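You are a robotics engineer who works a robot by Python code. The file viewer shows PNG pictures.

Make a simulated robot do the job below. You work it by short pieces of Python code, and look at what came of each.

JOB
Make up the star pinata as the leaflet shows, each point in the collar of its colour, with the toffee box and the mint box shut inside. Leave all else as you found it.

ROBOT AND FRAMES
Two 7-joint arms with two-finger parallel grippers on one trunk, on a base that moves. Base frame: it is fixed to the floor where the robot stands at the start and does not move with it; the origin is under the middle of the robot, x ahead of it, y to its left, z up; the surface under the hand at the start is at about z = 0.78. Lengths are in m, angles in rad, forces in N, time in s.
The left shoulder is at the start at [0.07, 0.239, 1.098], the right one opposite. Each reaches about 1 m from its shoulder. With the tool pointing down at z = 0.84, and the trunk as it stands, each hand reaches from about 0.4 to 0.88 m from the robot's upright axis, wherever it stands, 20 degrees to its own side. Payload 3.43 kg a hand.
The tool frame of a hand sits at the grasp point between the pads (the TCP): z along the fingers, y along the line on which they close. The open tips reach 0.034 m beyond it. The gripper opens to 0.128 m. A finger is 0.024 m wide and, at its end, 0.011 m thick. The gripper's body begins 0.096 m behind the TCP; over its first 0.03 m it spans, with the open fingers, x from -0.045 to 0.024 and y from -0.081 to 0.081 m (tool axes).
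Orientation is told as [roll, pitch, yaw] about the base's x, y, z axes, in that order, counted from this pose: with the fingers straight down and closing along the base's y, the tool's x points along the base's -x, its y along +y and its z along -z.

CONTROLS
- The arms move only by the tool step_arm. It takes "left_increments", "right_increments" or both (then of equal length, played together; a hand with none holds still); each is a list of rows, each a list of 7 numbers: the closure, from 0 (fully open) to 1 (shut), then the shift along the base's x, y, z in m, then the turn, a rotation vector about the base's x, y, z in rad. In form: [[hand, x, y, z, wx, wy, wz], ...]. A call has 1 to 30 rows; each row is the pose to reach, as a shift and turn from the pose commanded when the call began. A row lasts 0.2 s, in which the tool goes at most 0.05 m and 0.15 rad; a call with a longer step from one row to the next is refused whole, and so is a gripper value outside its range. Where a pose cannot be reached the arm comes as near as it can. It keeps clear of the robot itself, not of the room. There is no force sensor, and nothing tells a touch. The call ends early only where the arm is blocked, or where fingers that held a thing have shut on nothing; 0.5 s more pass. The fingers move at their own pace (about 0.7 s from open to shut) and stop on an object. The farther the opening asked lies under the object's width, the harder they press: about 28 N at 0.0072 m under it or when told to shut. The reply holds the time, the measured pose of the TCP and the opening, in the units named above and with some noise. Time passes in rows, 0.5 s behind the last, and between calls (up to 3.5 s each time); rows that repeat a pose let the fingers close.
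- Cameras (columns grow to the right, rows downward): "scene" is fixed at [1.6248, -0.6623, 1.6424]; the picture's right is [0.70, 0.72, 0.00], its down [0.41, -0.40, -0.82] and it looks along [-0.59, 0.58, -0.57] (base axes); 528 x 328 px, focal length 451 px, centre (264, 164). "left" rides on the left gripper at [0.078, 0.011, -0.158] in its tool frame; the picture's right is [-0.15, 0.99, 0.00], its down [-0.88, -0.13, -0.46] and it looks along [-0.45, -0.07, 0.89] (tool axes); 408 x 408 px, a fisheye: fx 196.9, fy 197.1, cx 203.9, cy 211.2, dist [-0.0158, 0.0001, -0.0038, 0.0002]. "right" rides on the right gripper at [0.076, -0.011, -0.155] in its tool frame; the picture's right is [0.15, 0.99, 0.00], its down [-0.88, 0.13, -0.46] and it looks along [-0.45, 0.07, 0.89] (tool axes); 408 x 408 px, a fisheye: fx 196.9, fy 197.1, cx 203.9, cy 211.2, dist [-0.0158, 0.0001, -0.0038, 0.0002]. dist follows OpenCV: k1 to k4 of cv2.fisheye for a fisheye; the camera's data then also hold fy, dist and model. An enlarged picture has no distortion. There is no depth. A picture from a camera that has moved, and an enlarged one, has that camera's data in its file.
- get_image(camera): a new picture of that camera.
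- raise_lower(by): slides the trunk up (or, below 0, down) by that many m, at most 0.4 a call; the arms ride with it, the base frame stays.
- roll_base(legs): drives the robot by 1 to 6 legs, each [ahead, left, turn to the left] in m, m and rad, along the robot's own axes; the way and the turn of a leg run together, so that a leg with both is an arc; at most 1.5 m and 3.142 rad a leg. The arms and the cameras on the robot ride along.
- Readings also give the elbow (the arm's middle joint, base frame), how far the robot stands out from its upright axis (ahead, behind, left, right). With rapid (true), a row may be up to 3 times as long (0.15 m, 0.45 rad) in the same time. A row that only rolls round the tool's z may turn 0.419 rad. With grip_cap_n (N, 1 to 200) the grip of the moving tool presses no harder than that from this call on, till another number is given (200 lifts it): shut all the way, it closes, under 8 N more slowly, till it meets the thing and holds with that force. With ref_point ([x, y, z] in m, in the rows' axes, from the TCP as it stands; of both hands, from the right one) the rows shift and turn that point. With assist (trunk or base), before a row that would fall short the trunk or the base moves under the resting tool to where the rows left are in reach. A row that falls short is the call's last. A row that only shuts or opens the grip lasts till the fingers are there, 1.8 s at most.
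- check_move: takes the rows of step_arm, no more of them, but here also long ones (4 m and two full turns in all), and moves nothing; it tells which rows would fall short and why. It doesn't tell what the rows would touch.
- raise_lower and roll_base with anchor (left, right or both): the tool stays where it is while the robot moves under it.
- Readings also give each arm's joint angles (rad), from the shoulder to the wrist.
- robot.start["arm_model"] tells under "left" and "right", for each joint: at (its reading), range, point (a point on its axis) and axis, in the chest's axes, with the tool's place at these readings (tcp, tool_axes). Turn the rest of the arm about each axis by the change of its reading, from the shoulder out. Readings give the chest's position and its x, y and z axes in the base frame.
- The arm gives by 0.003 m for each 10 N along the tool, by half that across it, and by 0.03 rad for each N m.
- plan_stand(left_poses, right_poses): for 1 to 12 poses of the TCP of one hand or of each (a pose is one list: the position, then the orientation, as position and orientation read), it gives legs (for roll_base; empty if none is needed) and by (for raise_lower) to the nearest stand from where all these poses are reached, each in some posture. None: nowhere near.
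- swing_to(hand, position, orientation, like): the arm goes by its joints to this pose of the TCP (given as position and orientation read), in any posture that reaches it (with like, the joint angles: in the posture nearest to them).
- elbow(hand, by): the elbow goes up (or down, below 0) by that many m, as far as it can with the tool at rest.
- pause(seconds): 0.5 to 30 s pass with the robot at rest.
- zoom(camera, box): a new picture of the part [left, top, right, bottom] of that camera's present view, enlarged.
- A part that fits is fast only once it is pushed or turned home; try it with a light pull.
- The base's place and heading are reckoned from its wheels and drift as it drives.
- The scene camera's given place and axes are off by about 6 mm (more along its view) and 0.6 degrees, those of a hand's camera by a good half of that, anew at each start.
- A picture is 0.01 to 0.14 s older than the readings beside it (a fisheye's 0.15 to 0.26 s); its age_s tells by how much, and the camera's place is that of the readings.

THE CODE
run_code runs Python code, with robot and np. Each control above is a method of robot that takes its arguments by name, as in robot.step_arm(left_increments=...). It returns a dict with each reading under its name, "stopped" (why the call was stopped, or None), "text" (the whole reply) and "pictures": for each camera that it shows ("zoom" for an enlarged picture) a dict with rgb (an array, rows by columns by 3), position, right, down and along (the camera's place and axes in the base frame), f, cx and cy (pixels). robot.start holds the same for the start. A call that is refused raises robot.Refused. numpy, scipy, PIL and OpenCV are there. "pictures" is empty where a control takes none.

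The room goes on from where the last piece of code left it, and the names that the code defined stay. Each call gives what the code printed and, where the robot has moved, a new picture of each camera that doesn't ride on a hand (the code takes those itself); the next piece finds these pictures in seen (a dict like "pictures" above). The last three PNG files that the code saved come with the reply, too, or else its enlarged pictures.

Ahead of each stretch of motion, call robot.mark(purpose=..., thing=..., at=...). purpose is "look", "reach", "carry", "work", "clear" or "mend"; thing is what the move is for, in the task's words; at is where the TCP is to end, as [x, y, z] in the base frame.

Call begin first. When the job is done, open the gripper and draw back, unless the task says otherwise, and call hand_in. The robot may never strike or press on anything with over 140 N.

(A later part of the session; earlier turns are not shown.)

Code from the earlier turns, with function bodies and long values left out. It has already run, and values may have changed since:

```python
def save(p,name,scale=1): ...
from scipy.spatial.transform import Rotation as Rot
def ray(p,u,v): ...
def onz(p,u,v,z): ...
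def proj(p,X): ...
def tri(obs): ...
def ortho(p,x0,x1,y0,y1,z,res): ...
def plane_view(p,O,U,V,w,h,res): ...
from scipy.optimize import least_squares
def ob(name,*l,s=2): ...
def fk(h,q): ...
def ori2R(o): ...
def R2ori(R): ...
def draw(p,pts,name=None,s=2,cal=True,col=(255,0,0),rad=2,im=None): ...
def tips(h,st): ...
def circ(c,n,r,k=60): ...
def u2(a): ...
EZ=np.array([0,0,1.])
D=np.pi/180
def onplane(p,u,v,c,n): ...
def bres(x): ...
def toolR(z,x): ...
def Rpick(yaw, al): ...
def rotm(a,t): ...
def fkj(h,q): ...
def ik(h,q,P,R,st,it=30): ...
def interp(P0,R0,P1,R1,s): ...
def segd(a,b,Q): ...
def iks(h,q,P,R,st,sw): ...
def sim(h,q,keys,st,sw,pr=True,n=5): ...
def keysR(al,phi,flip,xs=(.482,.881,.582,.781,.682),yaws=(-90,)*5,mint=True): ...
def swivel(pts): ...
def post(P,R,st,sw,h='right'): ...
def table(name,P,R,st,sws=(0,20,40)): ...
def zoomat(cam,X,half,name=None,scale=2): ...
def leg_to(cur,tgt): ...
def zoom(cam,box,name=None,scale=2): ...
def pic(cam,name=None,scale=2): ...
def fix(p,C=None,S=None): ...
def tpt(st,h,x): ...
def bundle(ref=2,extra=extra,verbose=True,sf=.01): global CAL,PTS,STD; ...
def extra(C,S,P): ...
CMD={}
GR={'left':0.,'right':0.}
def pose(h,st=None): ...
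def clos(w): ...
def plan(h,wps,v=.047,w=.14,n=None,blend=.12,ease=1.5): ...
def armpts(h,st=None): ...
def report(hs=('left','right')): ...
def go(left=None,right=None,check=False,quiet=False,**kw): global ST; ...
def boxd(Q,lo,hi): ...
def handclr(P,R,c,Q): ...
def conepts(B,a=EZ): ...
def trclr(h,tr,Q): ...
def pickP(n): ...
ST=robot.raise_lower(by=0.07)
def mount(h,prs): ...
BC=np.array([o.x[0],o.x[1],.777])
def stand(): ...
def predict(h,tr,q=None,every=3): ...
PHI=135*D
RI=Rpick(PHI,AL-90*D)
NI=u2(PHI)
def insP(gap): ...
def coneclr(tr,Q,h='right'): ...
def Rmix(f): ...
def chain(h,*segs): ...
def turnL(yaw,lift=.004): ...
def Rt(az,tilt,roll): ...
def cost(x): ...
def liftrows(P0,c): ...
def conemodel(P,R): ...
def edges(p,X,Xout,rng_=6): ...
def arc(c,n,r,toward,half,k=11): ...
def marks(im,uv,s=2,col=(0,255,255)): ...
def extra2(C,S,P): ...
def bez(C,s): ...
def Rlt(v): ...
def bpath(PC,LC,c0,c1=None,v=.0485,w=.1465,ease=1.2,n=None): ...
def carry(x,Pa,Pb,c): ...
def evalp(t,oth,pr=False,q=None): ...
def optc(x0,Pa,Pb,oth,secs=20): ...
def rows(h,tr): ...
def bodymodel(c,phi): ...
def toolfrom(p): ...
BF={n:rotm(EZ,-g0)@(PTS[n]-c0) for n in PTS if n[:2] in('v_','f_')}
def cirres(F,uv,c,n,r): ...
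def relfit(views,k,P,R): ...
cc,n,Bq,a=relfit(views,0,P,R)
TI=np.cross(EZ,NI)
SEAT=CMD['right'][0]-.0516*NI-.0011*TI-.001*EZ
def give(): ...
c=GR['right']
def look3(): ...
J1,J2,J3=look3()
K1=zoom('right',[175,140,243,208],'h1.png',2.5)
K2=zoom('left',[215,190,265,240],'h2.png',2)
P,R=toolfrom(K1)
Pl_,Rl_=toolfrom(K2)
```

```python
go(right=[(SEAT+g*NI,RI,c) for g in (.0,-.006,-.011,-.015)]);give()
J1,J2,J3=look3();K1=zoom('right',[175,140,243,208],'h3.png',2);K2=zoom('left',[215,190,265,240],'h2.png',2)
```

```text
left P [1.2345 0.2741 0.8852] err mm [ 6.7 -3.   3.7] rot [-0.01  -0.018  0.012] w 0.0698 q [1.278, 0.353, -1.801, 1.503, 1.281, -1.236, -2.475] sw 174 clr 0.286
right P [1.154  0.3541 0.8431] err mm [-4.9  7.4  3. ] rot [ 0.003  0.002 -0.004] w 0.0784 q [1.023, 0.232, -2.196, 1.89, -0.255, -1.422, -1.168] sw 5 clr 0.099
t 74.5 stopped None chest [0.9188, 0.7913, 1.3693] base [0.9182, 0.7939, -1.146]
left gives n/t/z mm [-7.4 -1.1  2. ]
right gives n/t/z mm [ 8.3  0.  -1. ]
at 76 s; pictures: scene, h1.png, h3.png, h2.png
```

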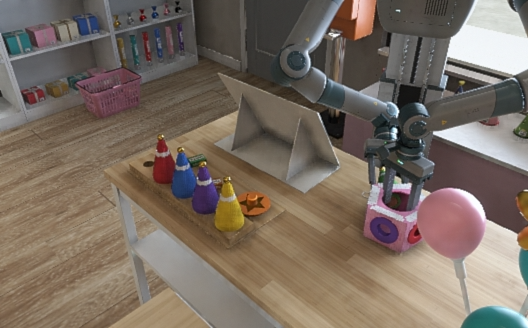

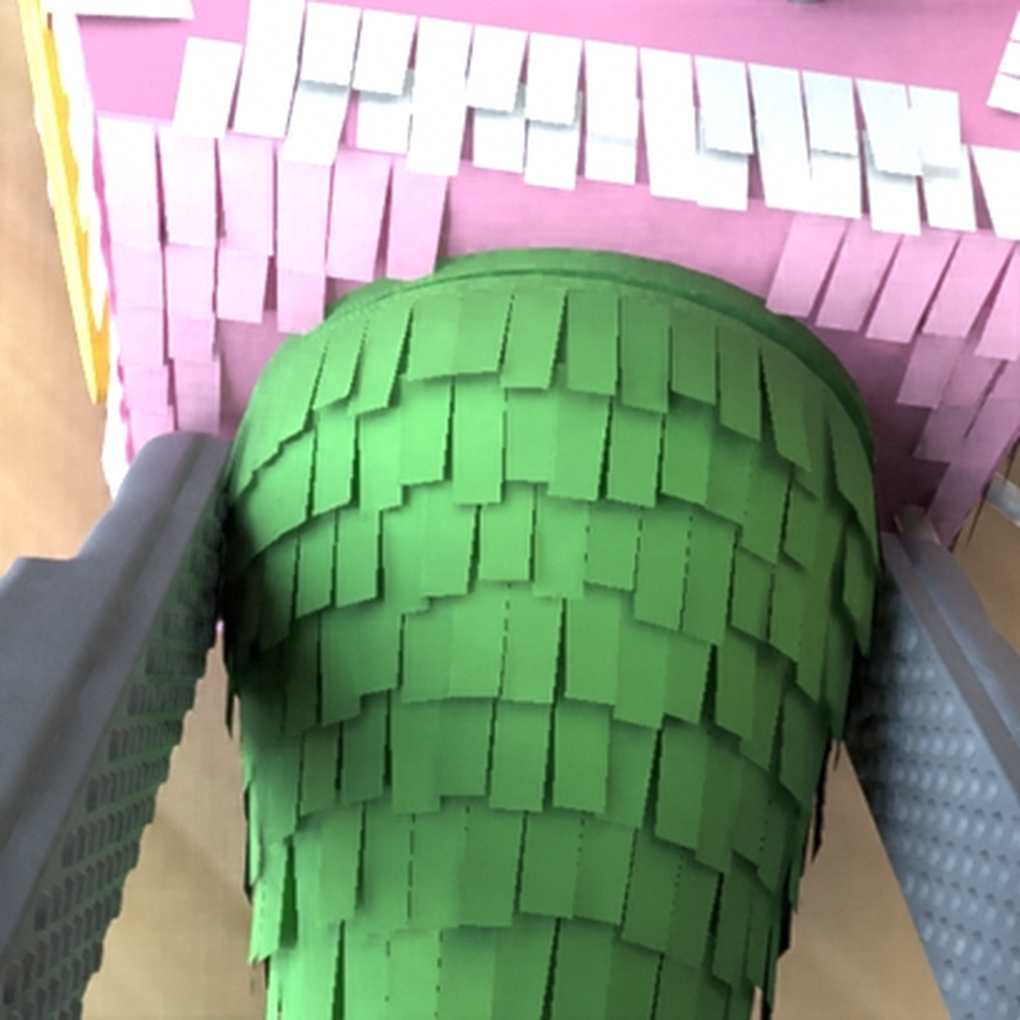

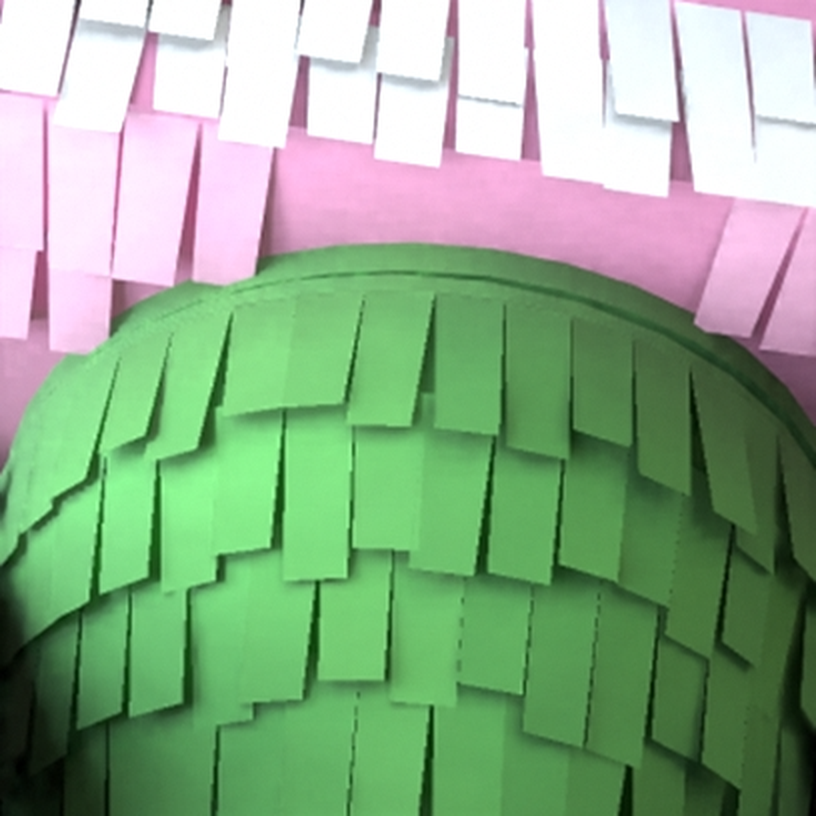

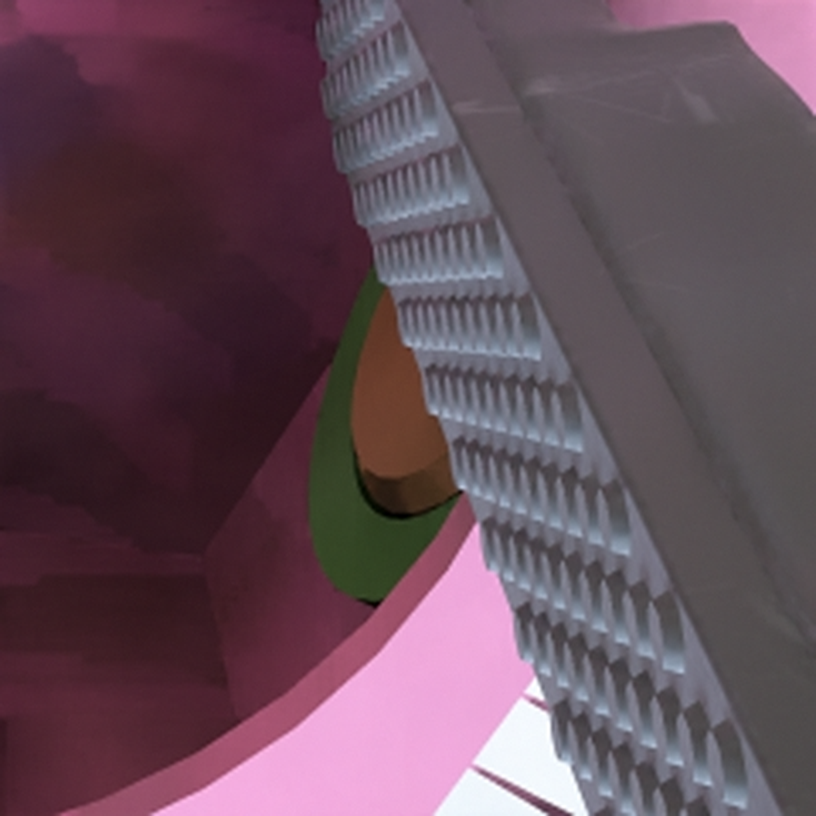

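```python
go(right=[(SEAT+g*NI,RI,c) for g in (-.004,.003,.0075)]);give()
J1,J2,J3=look3();K1=zoom('right',[175,140,243,208],'h3.png',2);K2=zoom('left',[215,190,265,240],'h2.png',2)
```

```text
left P [1.2279 0.2793 0.8824] err mm [0.1 2.2 0.9] rot [ 0.006 -0.001  0.002] w 0.0699 q [1.272, 0.349, -1.801, 1.506, 1.297, -1.237, -2.482] sw 175 clr 0.284
right P [1.1465 0.3626 0.8436] err mm [3.5 0.  3.5] rot [-0.008 -0.001 -0.003] w 0.0784 q [1.016, 0.234, -2.218, 1.911, -0.279, -1.454, -1.159] sw 5 clr 0.098
t 78.8 stopped None chest [0.9205, 0.7911, 1.3699] base [0.9183, 0.7939, -1.146]
left gives n/t/z mm [ 1.  -0.1 -0.8]
right gives n/t/z mm [-2.9 -0.7 -0.5]
at 80 s; pictures: scene, h1.png, h3.png, h2.png
```

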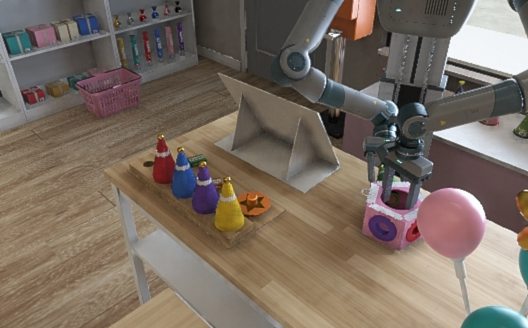

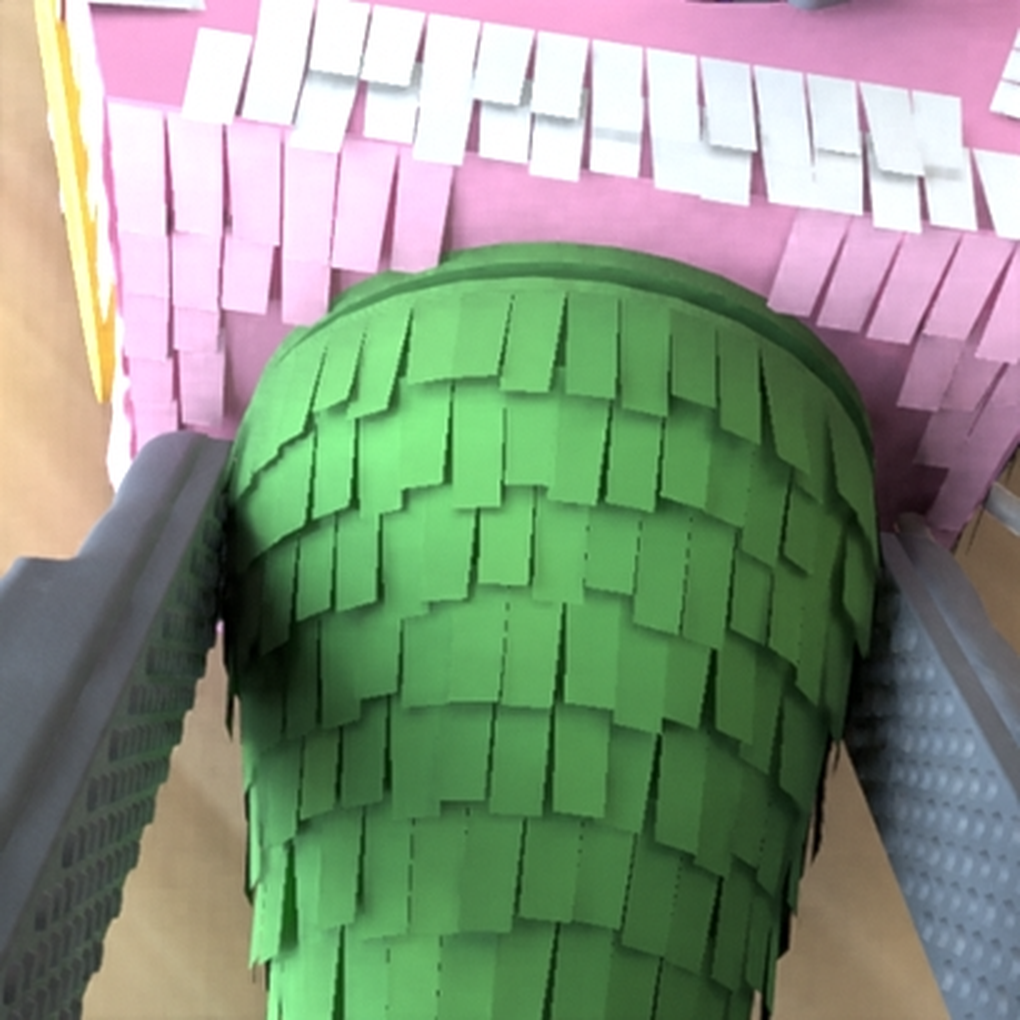

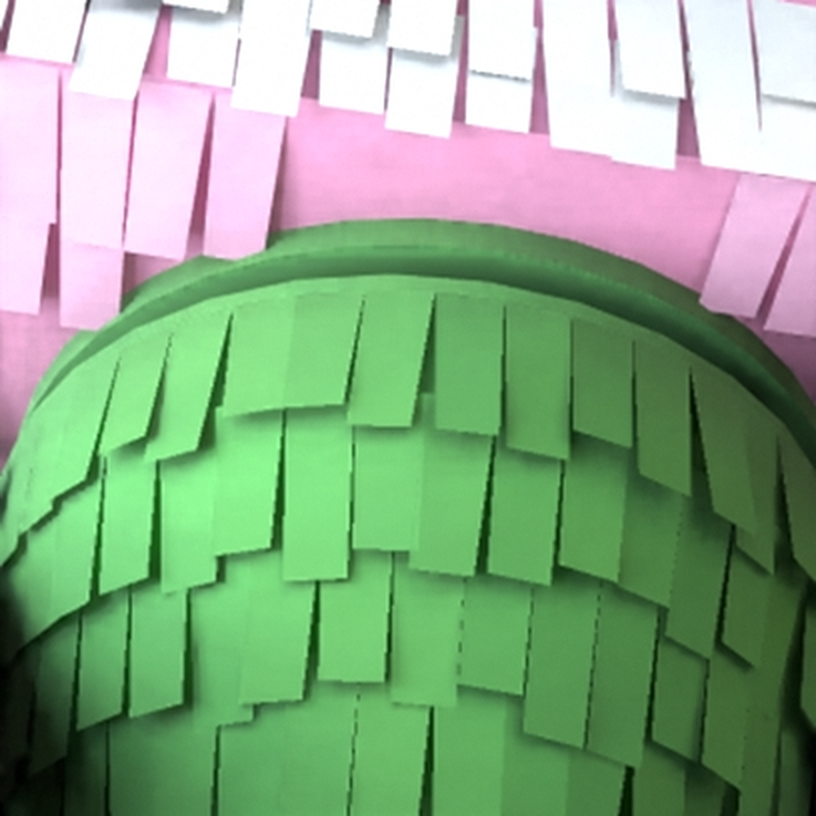

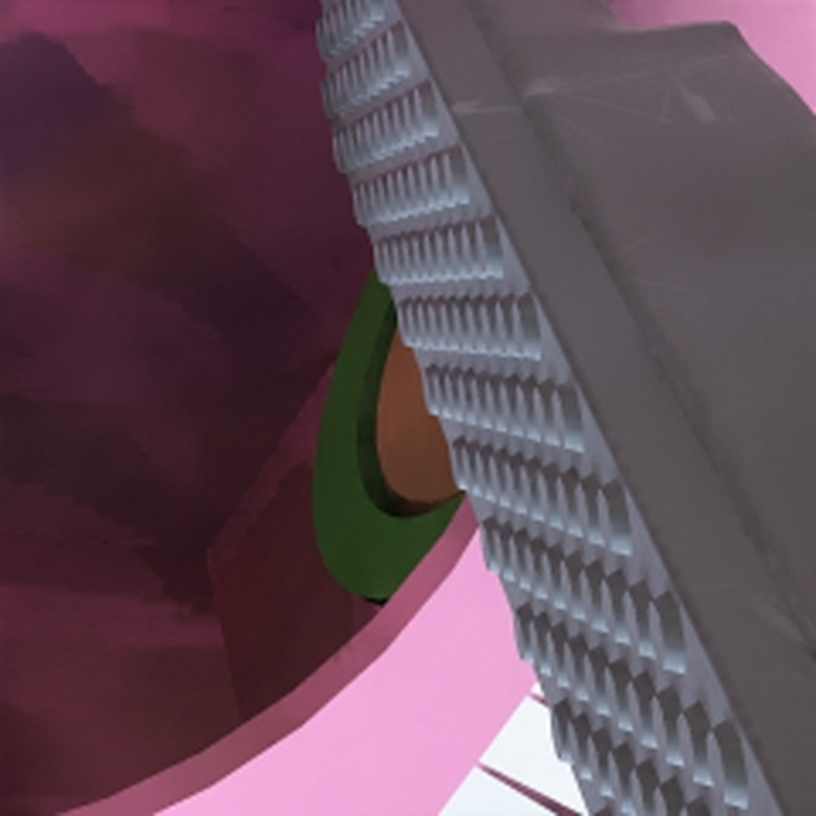

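```python
robot.mark(purpose='clear',thing='green point',at=CMD['right'][0].tolist())
go(right=[(CMD['right'][0],RI,clos(.09))]);give()
J1,J2,J3=look3();K1=zoom('right',[175,140,243,208],'h3.png',2);K2=zoom('left',[215,190,265,240],'h2.png',2)
```

```text
left P [1.2263 0.2763 0.8821] err mm [-1.5 -0.8  0.6] rot [0.004 0.    0.011] w 0.0698 q [1.272, 0.347, -1.798, 1.503, 1.297, -1.234, -2.477] sw 175 clr 0.283
right P [1.1455 0.3661 0.8439] err mm [2.5 3.5 3.8] rot [-0.003  0.003  0.007] w 0.09 q [1.016, 0.234, -2.22, 1.916, -0.278, -1.452, -1.162] sw 5 clr 0.098
t 80.7 stopped None chest [0.92, 0.7911, 1.37] base [0.9182, 0.7939, -1.146]
left gives n/t/z mm [-0.   3.1 -1.1]
right gives n/t/z mm [ 0.3 -2.4 -0.2]
at 82 s; pictures: scene, h1.png, h3.png, h2.png
```

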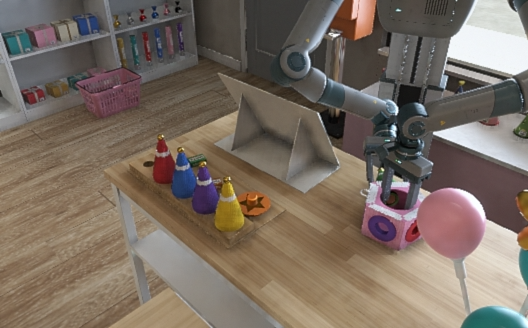

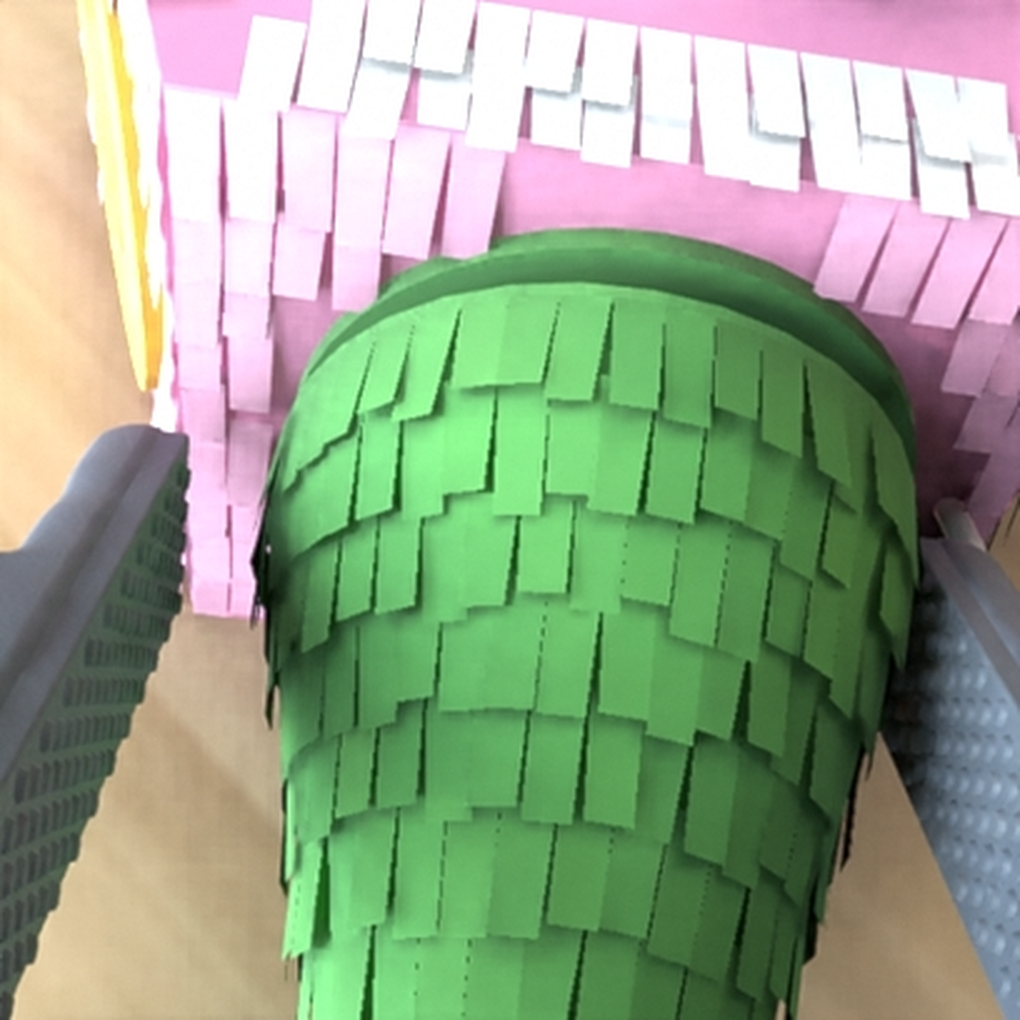

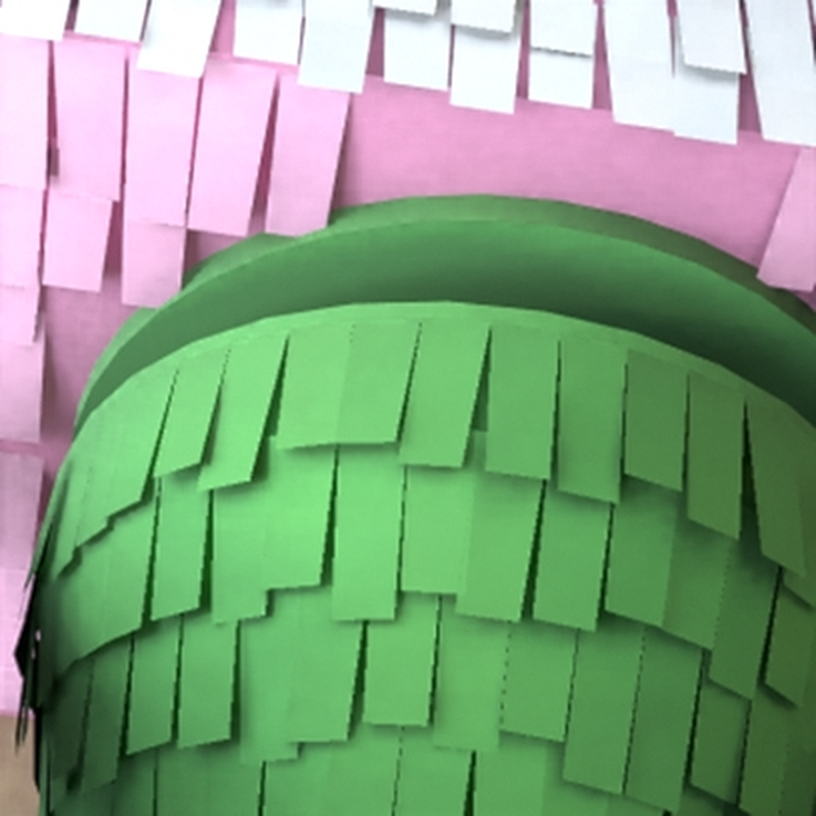

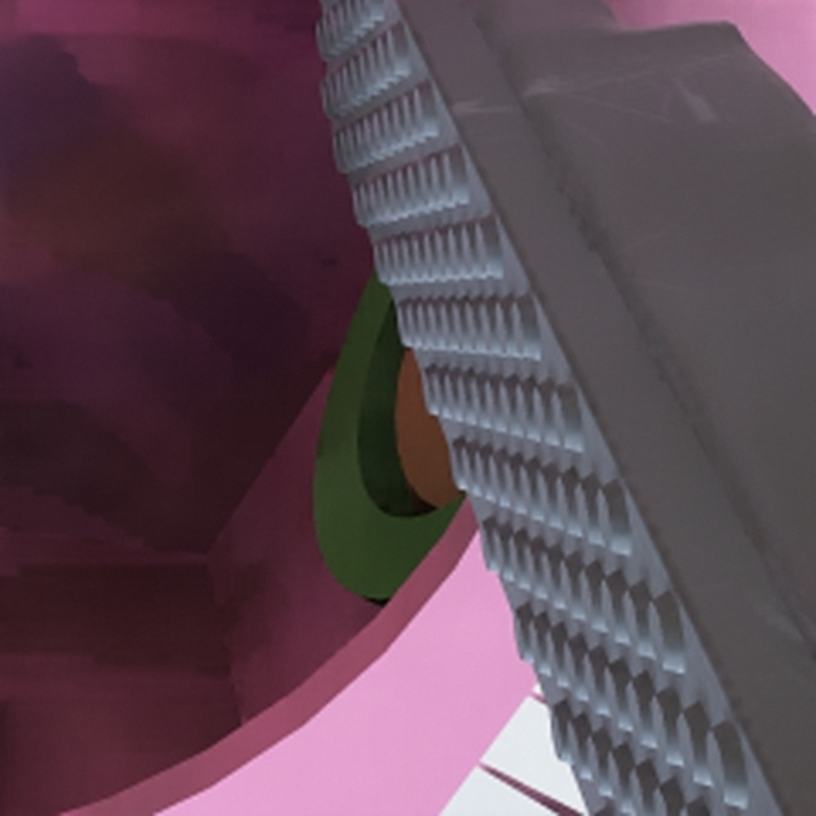

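```python
J1=zoom('right',[140,125,290,275],'h1.png',2.5);J2=zoom('left',[195,170,320,295],'h2.png');J3=zoomat('scene',BC+.09*NI+[0,0,.07],35,'h3.png',3)
P,R=toolfrom(J1);print('right err',(P-CMD['right'][0])*1000,Rot.from_matrix(R@RI.T).as_rotvec())
```

```text
right err [2.0442 3.6749 2.788 ] [-0.0016  0.0028  0.0055]
at 85 s; pictures: h1.png, h2.png, h3.png
```

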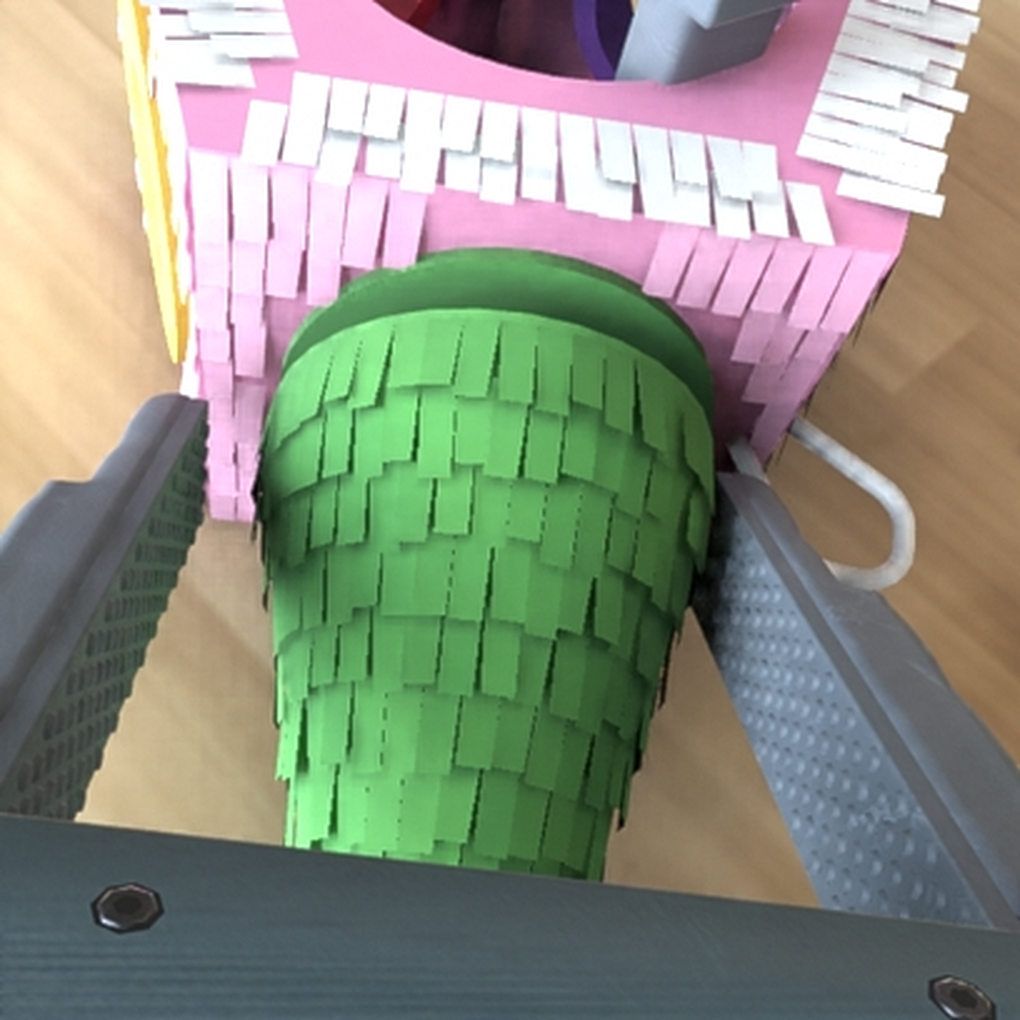

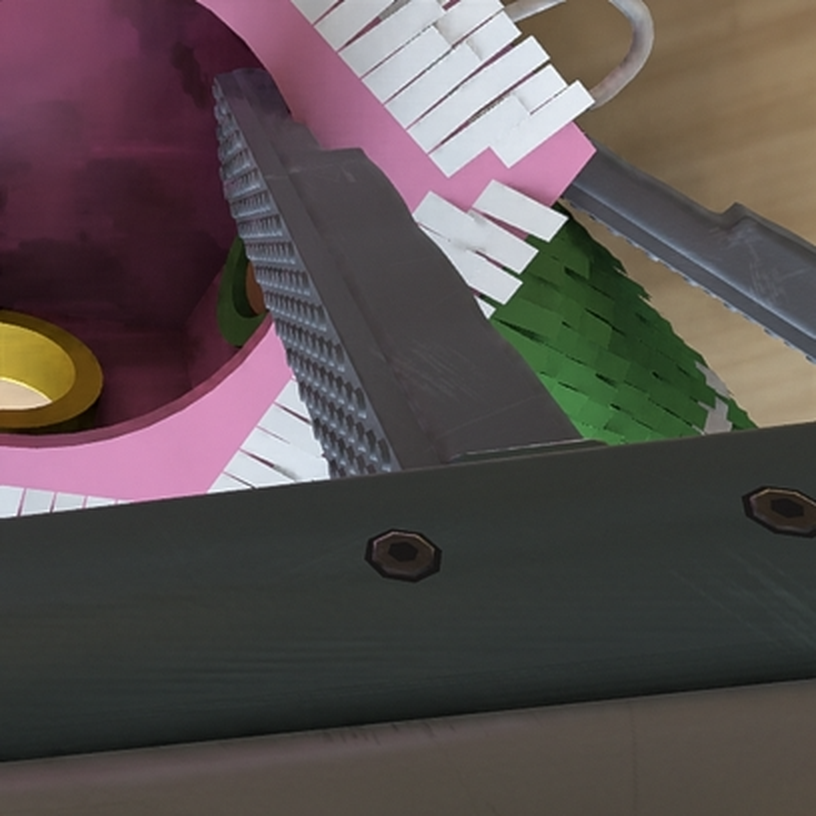

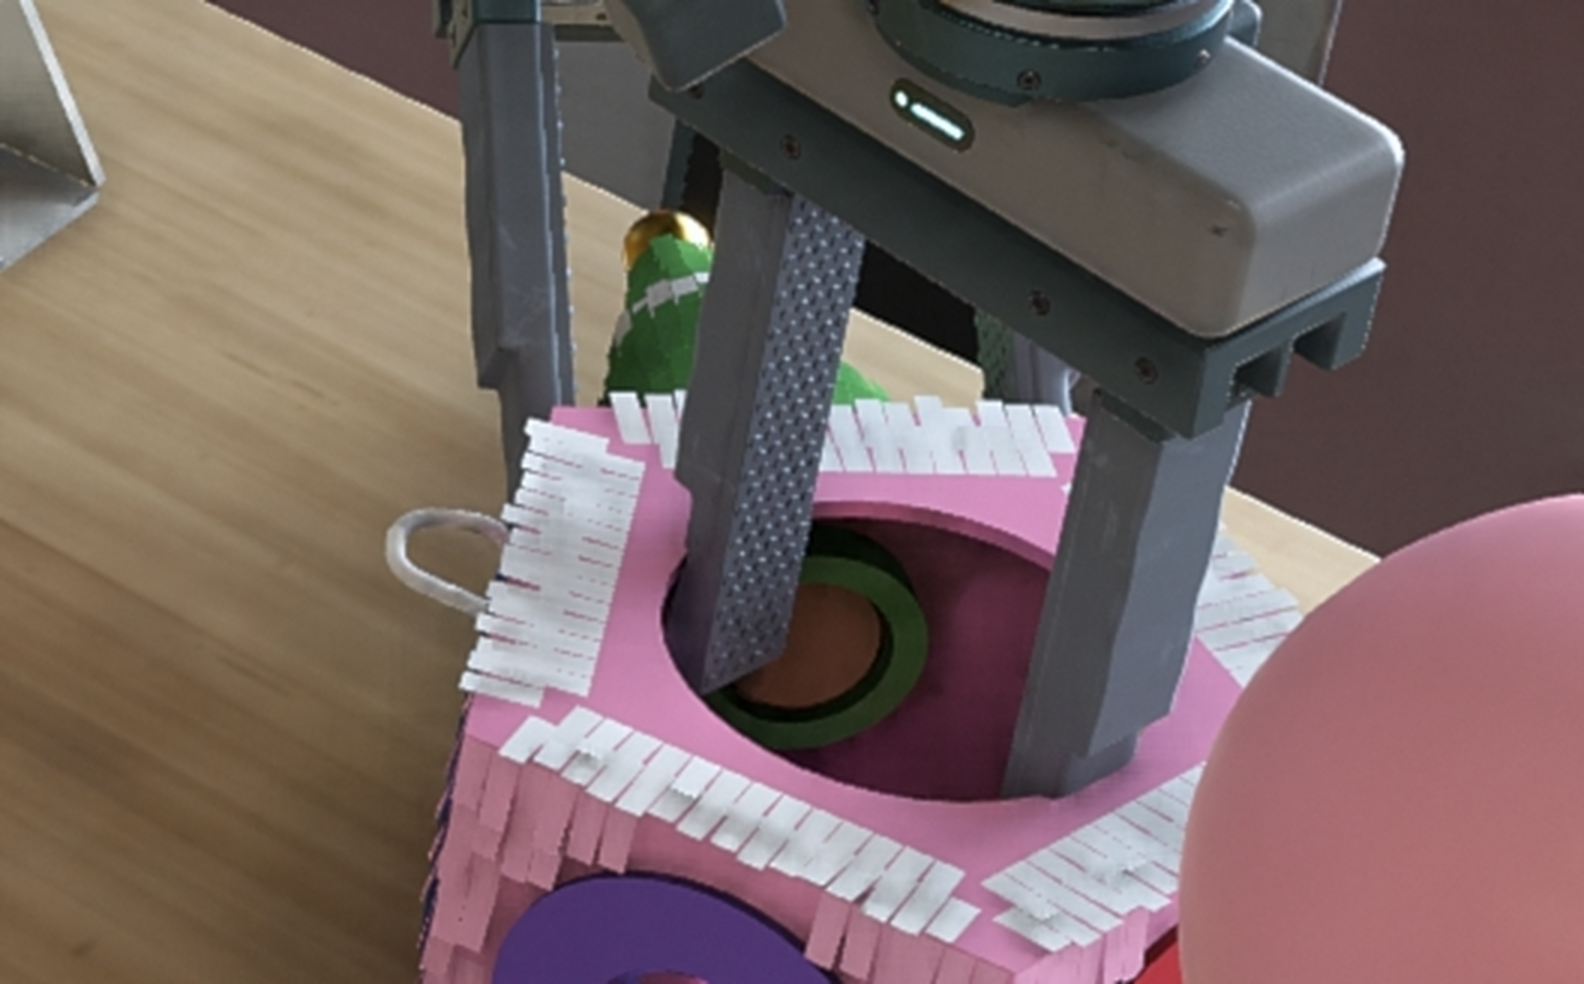

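```python
robot.mark(purpose='mend',thing='green point',at=(SEAT+.0235*NI-.009*EZ).tolist())
go(right=[(SEAT+g*NI+z*EZ,RI,clos(w)) for g,z,w in ((.009,0,.085),(.013,-.001,.085),(.019,-.005,.085),(.0235,-.009,.085),(.0235,-.009,.085),(.0235,-.009,.06))]);give()
J1=zoom('right',[140,125,290,275],'h1.png',2.5);J2=zoom('left',[215,170,340,295],'h2.png');J3=zoomat('scene',BC+.09*NI+[0,0,.07],35,'h3.png',2)
```

```text
left P [1.2284 0.2782 0.8826] err mm [0.6 1.1 1.1] rot [ 0.006 -0.003  0.002] w 0.0698 q [1.274, 0.351, -1.799, 1.504, 1.297, -1.234, -2.485] sw 175 clr 0.286
right P [1.1307 0.3757 0.8315] err mm [-1.   1.8  0.4] rot [-0.003  0.001 -0.001] w 0.0748 q [0.946, 0.272, -2.183, 1.923, -0.337, -1.457, -1.206] sw 0 clr 0.089
t 87.3 stopped None chest [0.9203, 0.7913, 1.3694] base [0.9183, 0.7939, -1.146]
left gives n/t/z mm [-0.1  0.3 -0.6]
right gives n/t/z mm [ 1.5  1.2 -3.6]
at 88 s; pictures: scene, h1.png, h2.png, h3.png
```

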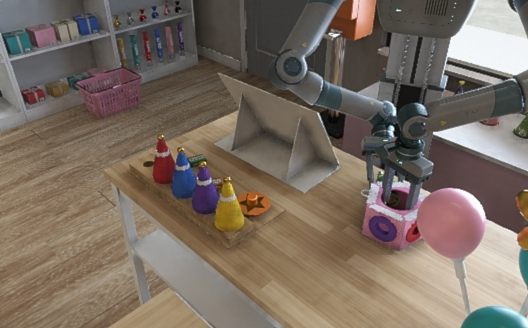

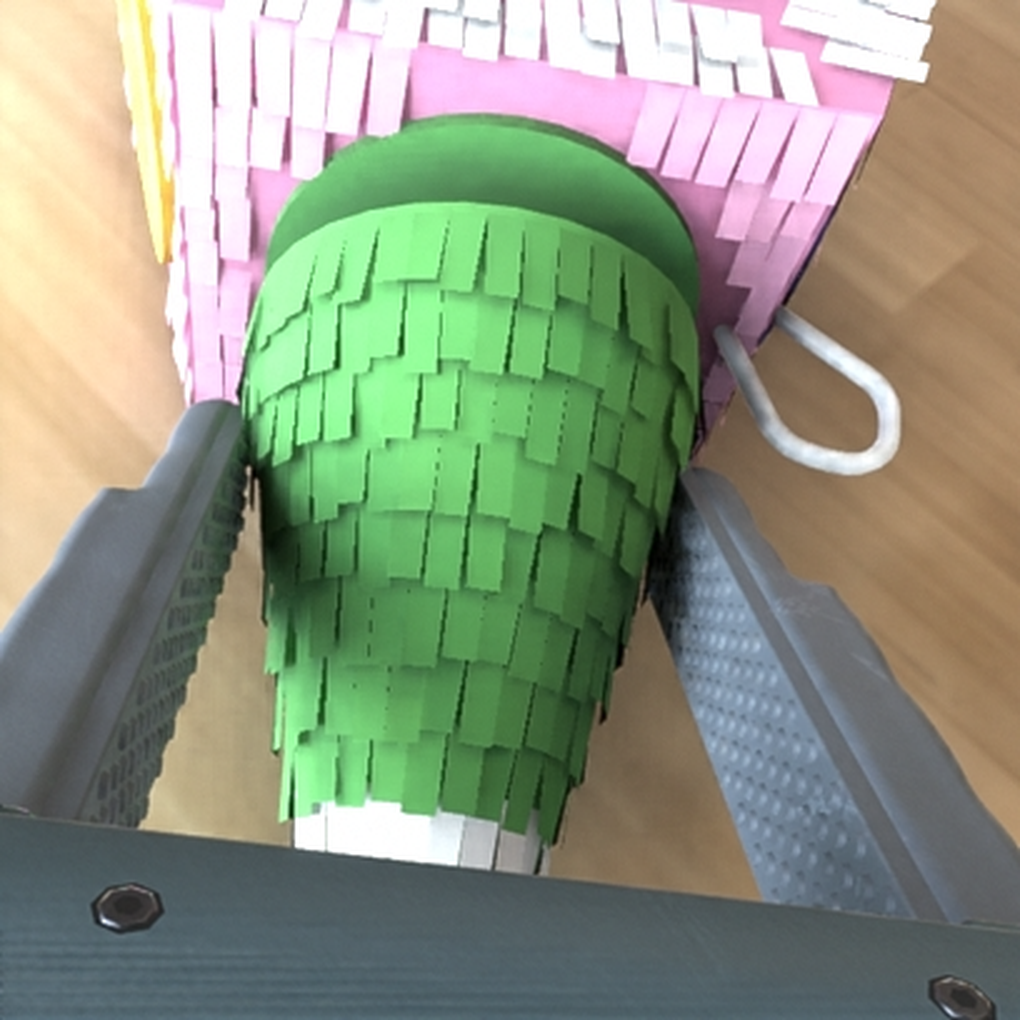

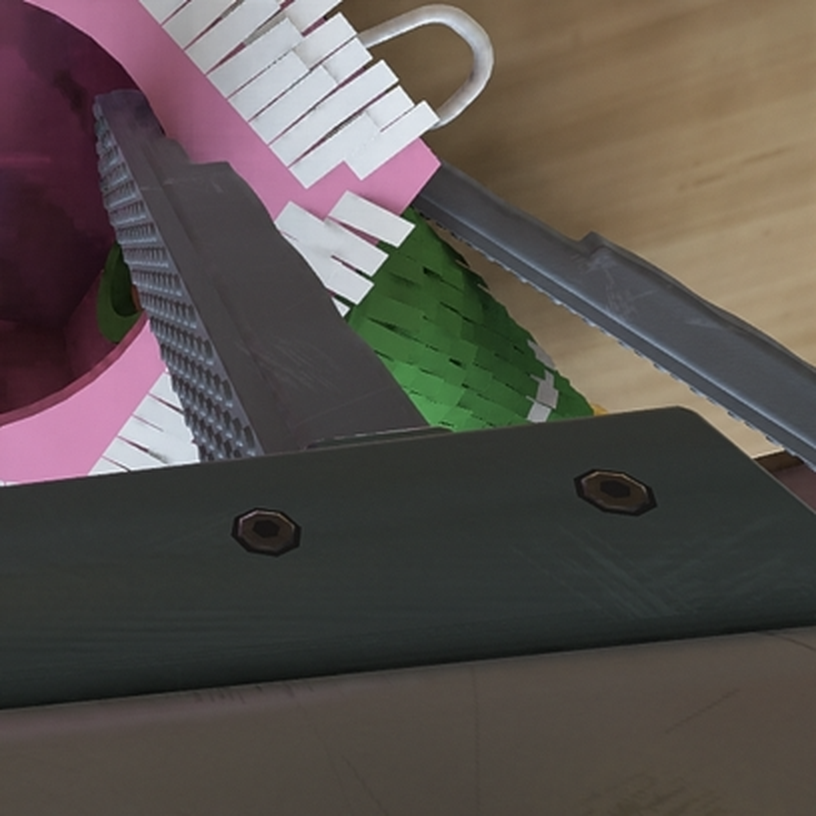

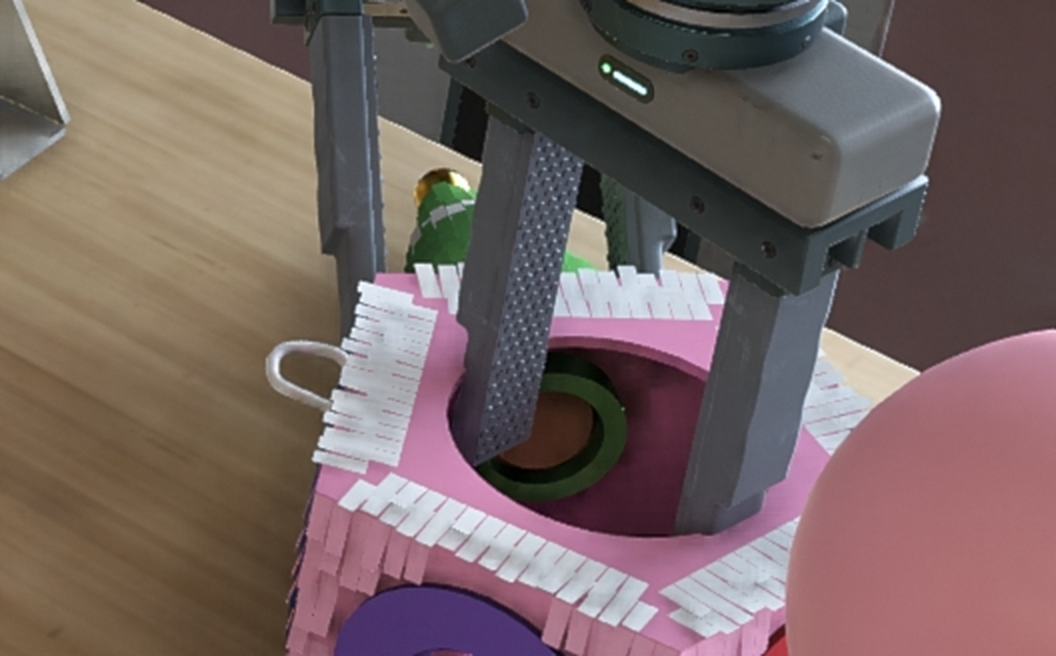

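```python
def relfit(views,k,B0,a0,sa=.01,sb=.006):
    def res(x,pr=False):
        c=x[:3];Rb=Rot.from_rotvec([x[4],x[5],0]).as_matrix()@rotm(EZ,x[3]);n=Rb@[1,0,0];Rg=Rb@rotm(EZ,72*D*k);B=x[6:9];a=u2(x[9])*np.cos(x[10])+EZ*np.sin(x[10]);cc=c+Rb@[.0772,0,.05];r=[]
        for i,(p,s,d) in enumerate(views):
            F=fix(p);e=x[14+6*i:20+6*i];Re=Rot.from_rotvec(e[3:]).as_matrix();F.update(position=F['position']+e[:3],right=Re@F['right'],down=Re@F['down'],along=Re@F['along'])
            r.append(e/(np.array([.0005]*3+[.0003]*3) if p['cam']=='scene' else np.array([.003]*3+[.005]*3)))
            for nm,uv in d.get('feat',{}).items(): r.append((proj(F,c+Rg@BF[nm])-np.array(uv)/s)/1.)
            for key,(C_,N_,r_) in dict(collar=(cc,n,x[11]),hole=(cc,n,x[12]),base=(B,a,.04),peg=(B,a,x[13])).items():
                if key in d: r.append(cirres(F,np.array(d[key])/s,C_,N_,r_))
            if 'ball' in d: r.append((proj(F,B+.145*a)-np.array(d['ball'])/s)/2)
        r+=[x[4:6]/.004,[(c[2]-.7774)/.001],(a-a0)/sa,(B-B0)/sb,(x[11:14]-[.04,.0204,.018])/[.0002,.0003,.001]]
        if pr: return cc,n,B,a,r
        return np.concatenate(r)
    x0=np.r_[BC,PHI,0,0,B0,PHI,a0[2],.04,.0205,.018,np.zeros(6*len(views))]
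    o=least_squares(res,x0,loss='soft_l1',x_scale=.003);cc,n,B,a,r=res(o.x,True);t=np.cross(EZ,n)
    print('rms %.2f max %.1f'%(np.sqrt(np.mean(o.fun**2)),np.abs(o.fun).max()),'body',o.x[:3],'phi %.2f'%(o.x[3]/D),'tilt',o.x[4:6],'cam',np.round(o.x[14:20]*1000,1))
    print('cone yaw %.2f pitch %.2f'%(o.x[9]/D,o.x[10]/D),'base gap/lat/up mm',np.round(np.array([(B-cc)@n,(B-cc)@t,(B-cc)[2]])*1000,1),'tip',np.round(np.array([(B-.02*a-cc)@t,(B-.02*a-cc)[2]])*1000,1))
    return cc,n,B,a
views=[(J1,2.5,dict(feat=dict(v_bg=(886,115),f_b_g=(781,22)),collar=[(490,122),(690,250),(275,235),(345,152),(650,180)],base=[(480,202),(350,222),(280,270),(610,237),(680,292)])),
(J3,2,dict(feat=dict(v_bg=(377,272),v_pb=(320,490),f_g_y=(712,320),f_b_g=(437,310),f_b_p=(398,465),f_p_b=(392,473),f_p_r=(650,586),f_r_p=(661,594)),ball=(442,196)))]
cc,n,Bq,a=relfit(views,0,cc+.007*NI,NI-.15*EZ,sa=.2,sb=.01)
print('base in commanded tool frame',RI.T@(Bq-CMD['right'][0]))
```

```text
rms 0.63 max 2.3 body [1.2292 0.2784 0.7778] phi 135.38 tilt [0.0005 0.0042] cam [-1.4 -1.5 -2.2 -1.5  2.2  0.6]
cone yaw 134.42 pitch -9.08 base gap/lat/up mm [ 5.6  0.7 -5.4] tip [ 1.  -2.2]
base in commanded tool frame [ 0.0223 -0.0003  0.0498]
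at 88 s; pictures: none, as the robot has not moved
```

```python
Pc=CMD['right'][0];c=GR['right']
def mendpose(f,g):
    Rr=rotm(-TI,9.5*D*f);return Bq+Rr@(Pc-Bq)+f*(.0045*EZ-.0007*TI)+(g-.006)*NI,Rr@RI,c
robot.mark(purpose='mend',thing='green point',at=mendpose(1,0)[0].tolist())
go(right=[mendpose(f,g) for f,g in ((.3,.006),(.7,.006),(1,.005),(1,.001),(1,-.003),(1,-.007),(1,-.011))]);give()
def look3(box=[150,120,260,230]):
    a=zoom('right',box,'h1.png',2.5);b=zoom('left',[215,190,265,240],'h2.png',1.5);c=zoomat('scene',BC+.09*NI+[0,0,.07],35,'h3.png',2);return a,b,c
J1,J2,J3=look3()
```

```text
left P [1.233  0.2754 0.8841] err mm [ 5.2 -1.7  2.6] rot [-0.003 -0.009 -0.003] w 0.0698 q [1.278, 0.353, -1.801, 1.504, 1.288, -1.234, -2.492] sw 174 clr 0.287
right P [1.1421 0.3678 0.8447] err mm [-3.6  6.9  0.3] rot [0.007 0.009 0.006] w 0.0749 q [1.033, 0.271, -2.115, 1.965, -0.063, -1.379, -1.292] sw 2 clr 0.101
t 89.8 stopped None chest [0.92, 0.7901, 1.369] base [0.9183, 0.7939, -1.146]
left gives n/t/z mm [-5.4 -1.   0.9]
right gives n/t/z mm [ 7.  -0.5 -3.7]
at 90 s; pictures: scene, h1.png, h2.png, h3.png
```

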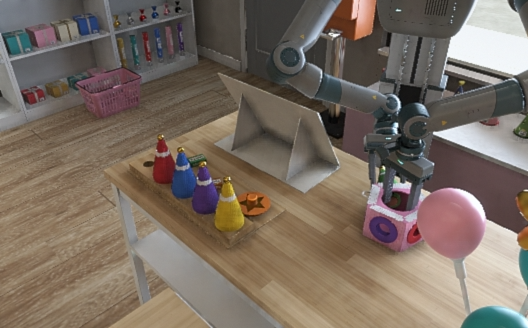

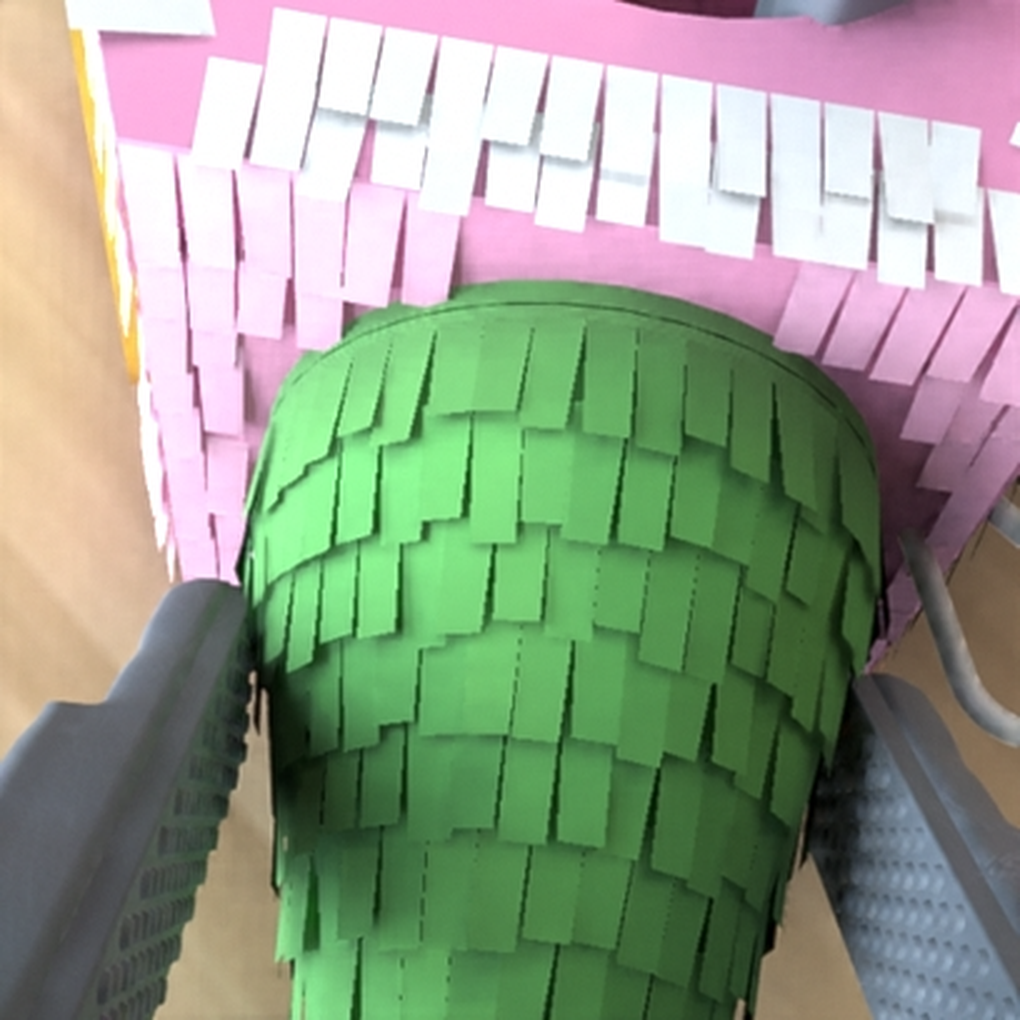

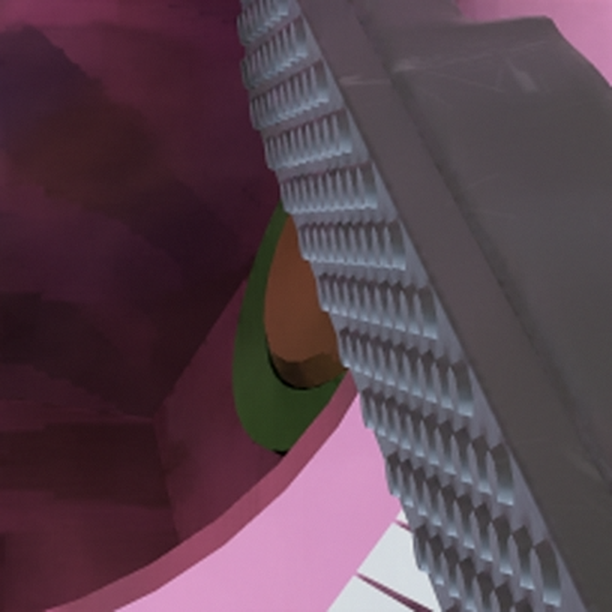

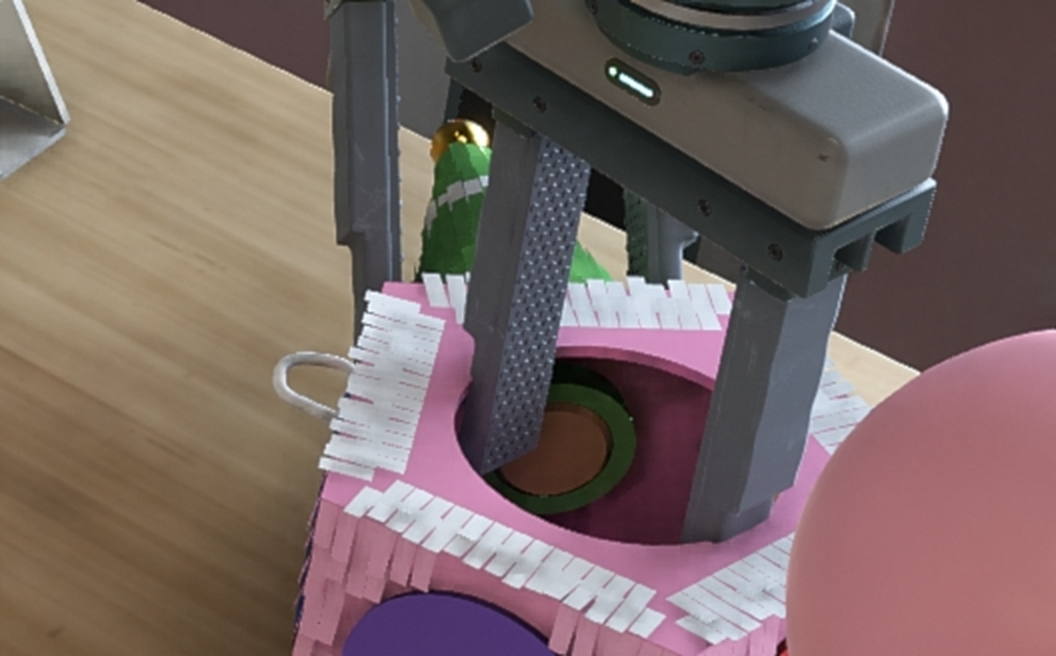

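```python
robot.mark(purpose='work',thing='green point',at=mendpose(1,0.006)[0].tolist())
go(right=[mendpose(1,g) for g in (-.002,.004,.0065)]);give()
J1,J2,J3=look3()
```

```text
left P [1.2271 0.2806 0.8841] err mm [-0.7  3.5  2.6] rot [ 0.011  0.007 -0.005] w 0.0698 q [1.274, 0.351, -1.798, 1.506, 1.307, -1.236, -2.494] sw 175 clr 0.285
right P [1.1346 0.3714 0.8458] err mm [ 1.3 -1.9  1.4] rot [-0.005 -0.002  0.007] w 0.0749 q [1.021, 0.279, -2.124, 1.986, -0.096, -1.405, -1.286] sw 1 clr 0.099
t 91.4 stopped None chest [0.9198, 0.7904, 1.3691] base [0.9183, 0.7939, -1.146]
left gives n/t/z mm [ 2.5 -0.5  0.9]
right gives n/t/z mm [-2.7  2.2 -2.6]
at 92 s; pictures: scene, h1.png, h2.png, h3.png
```

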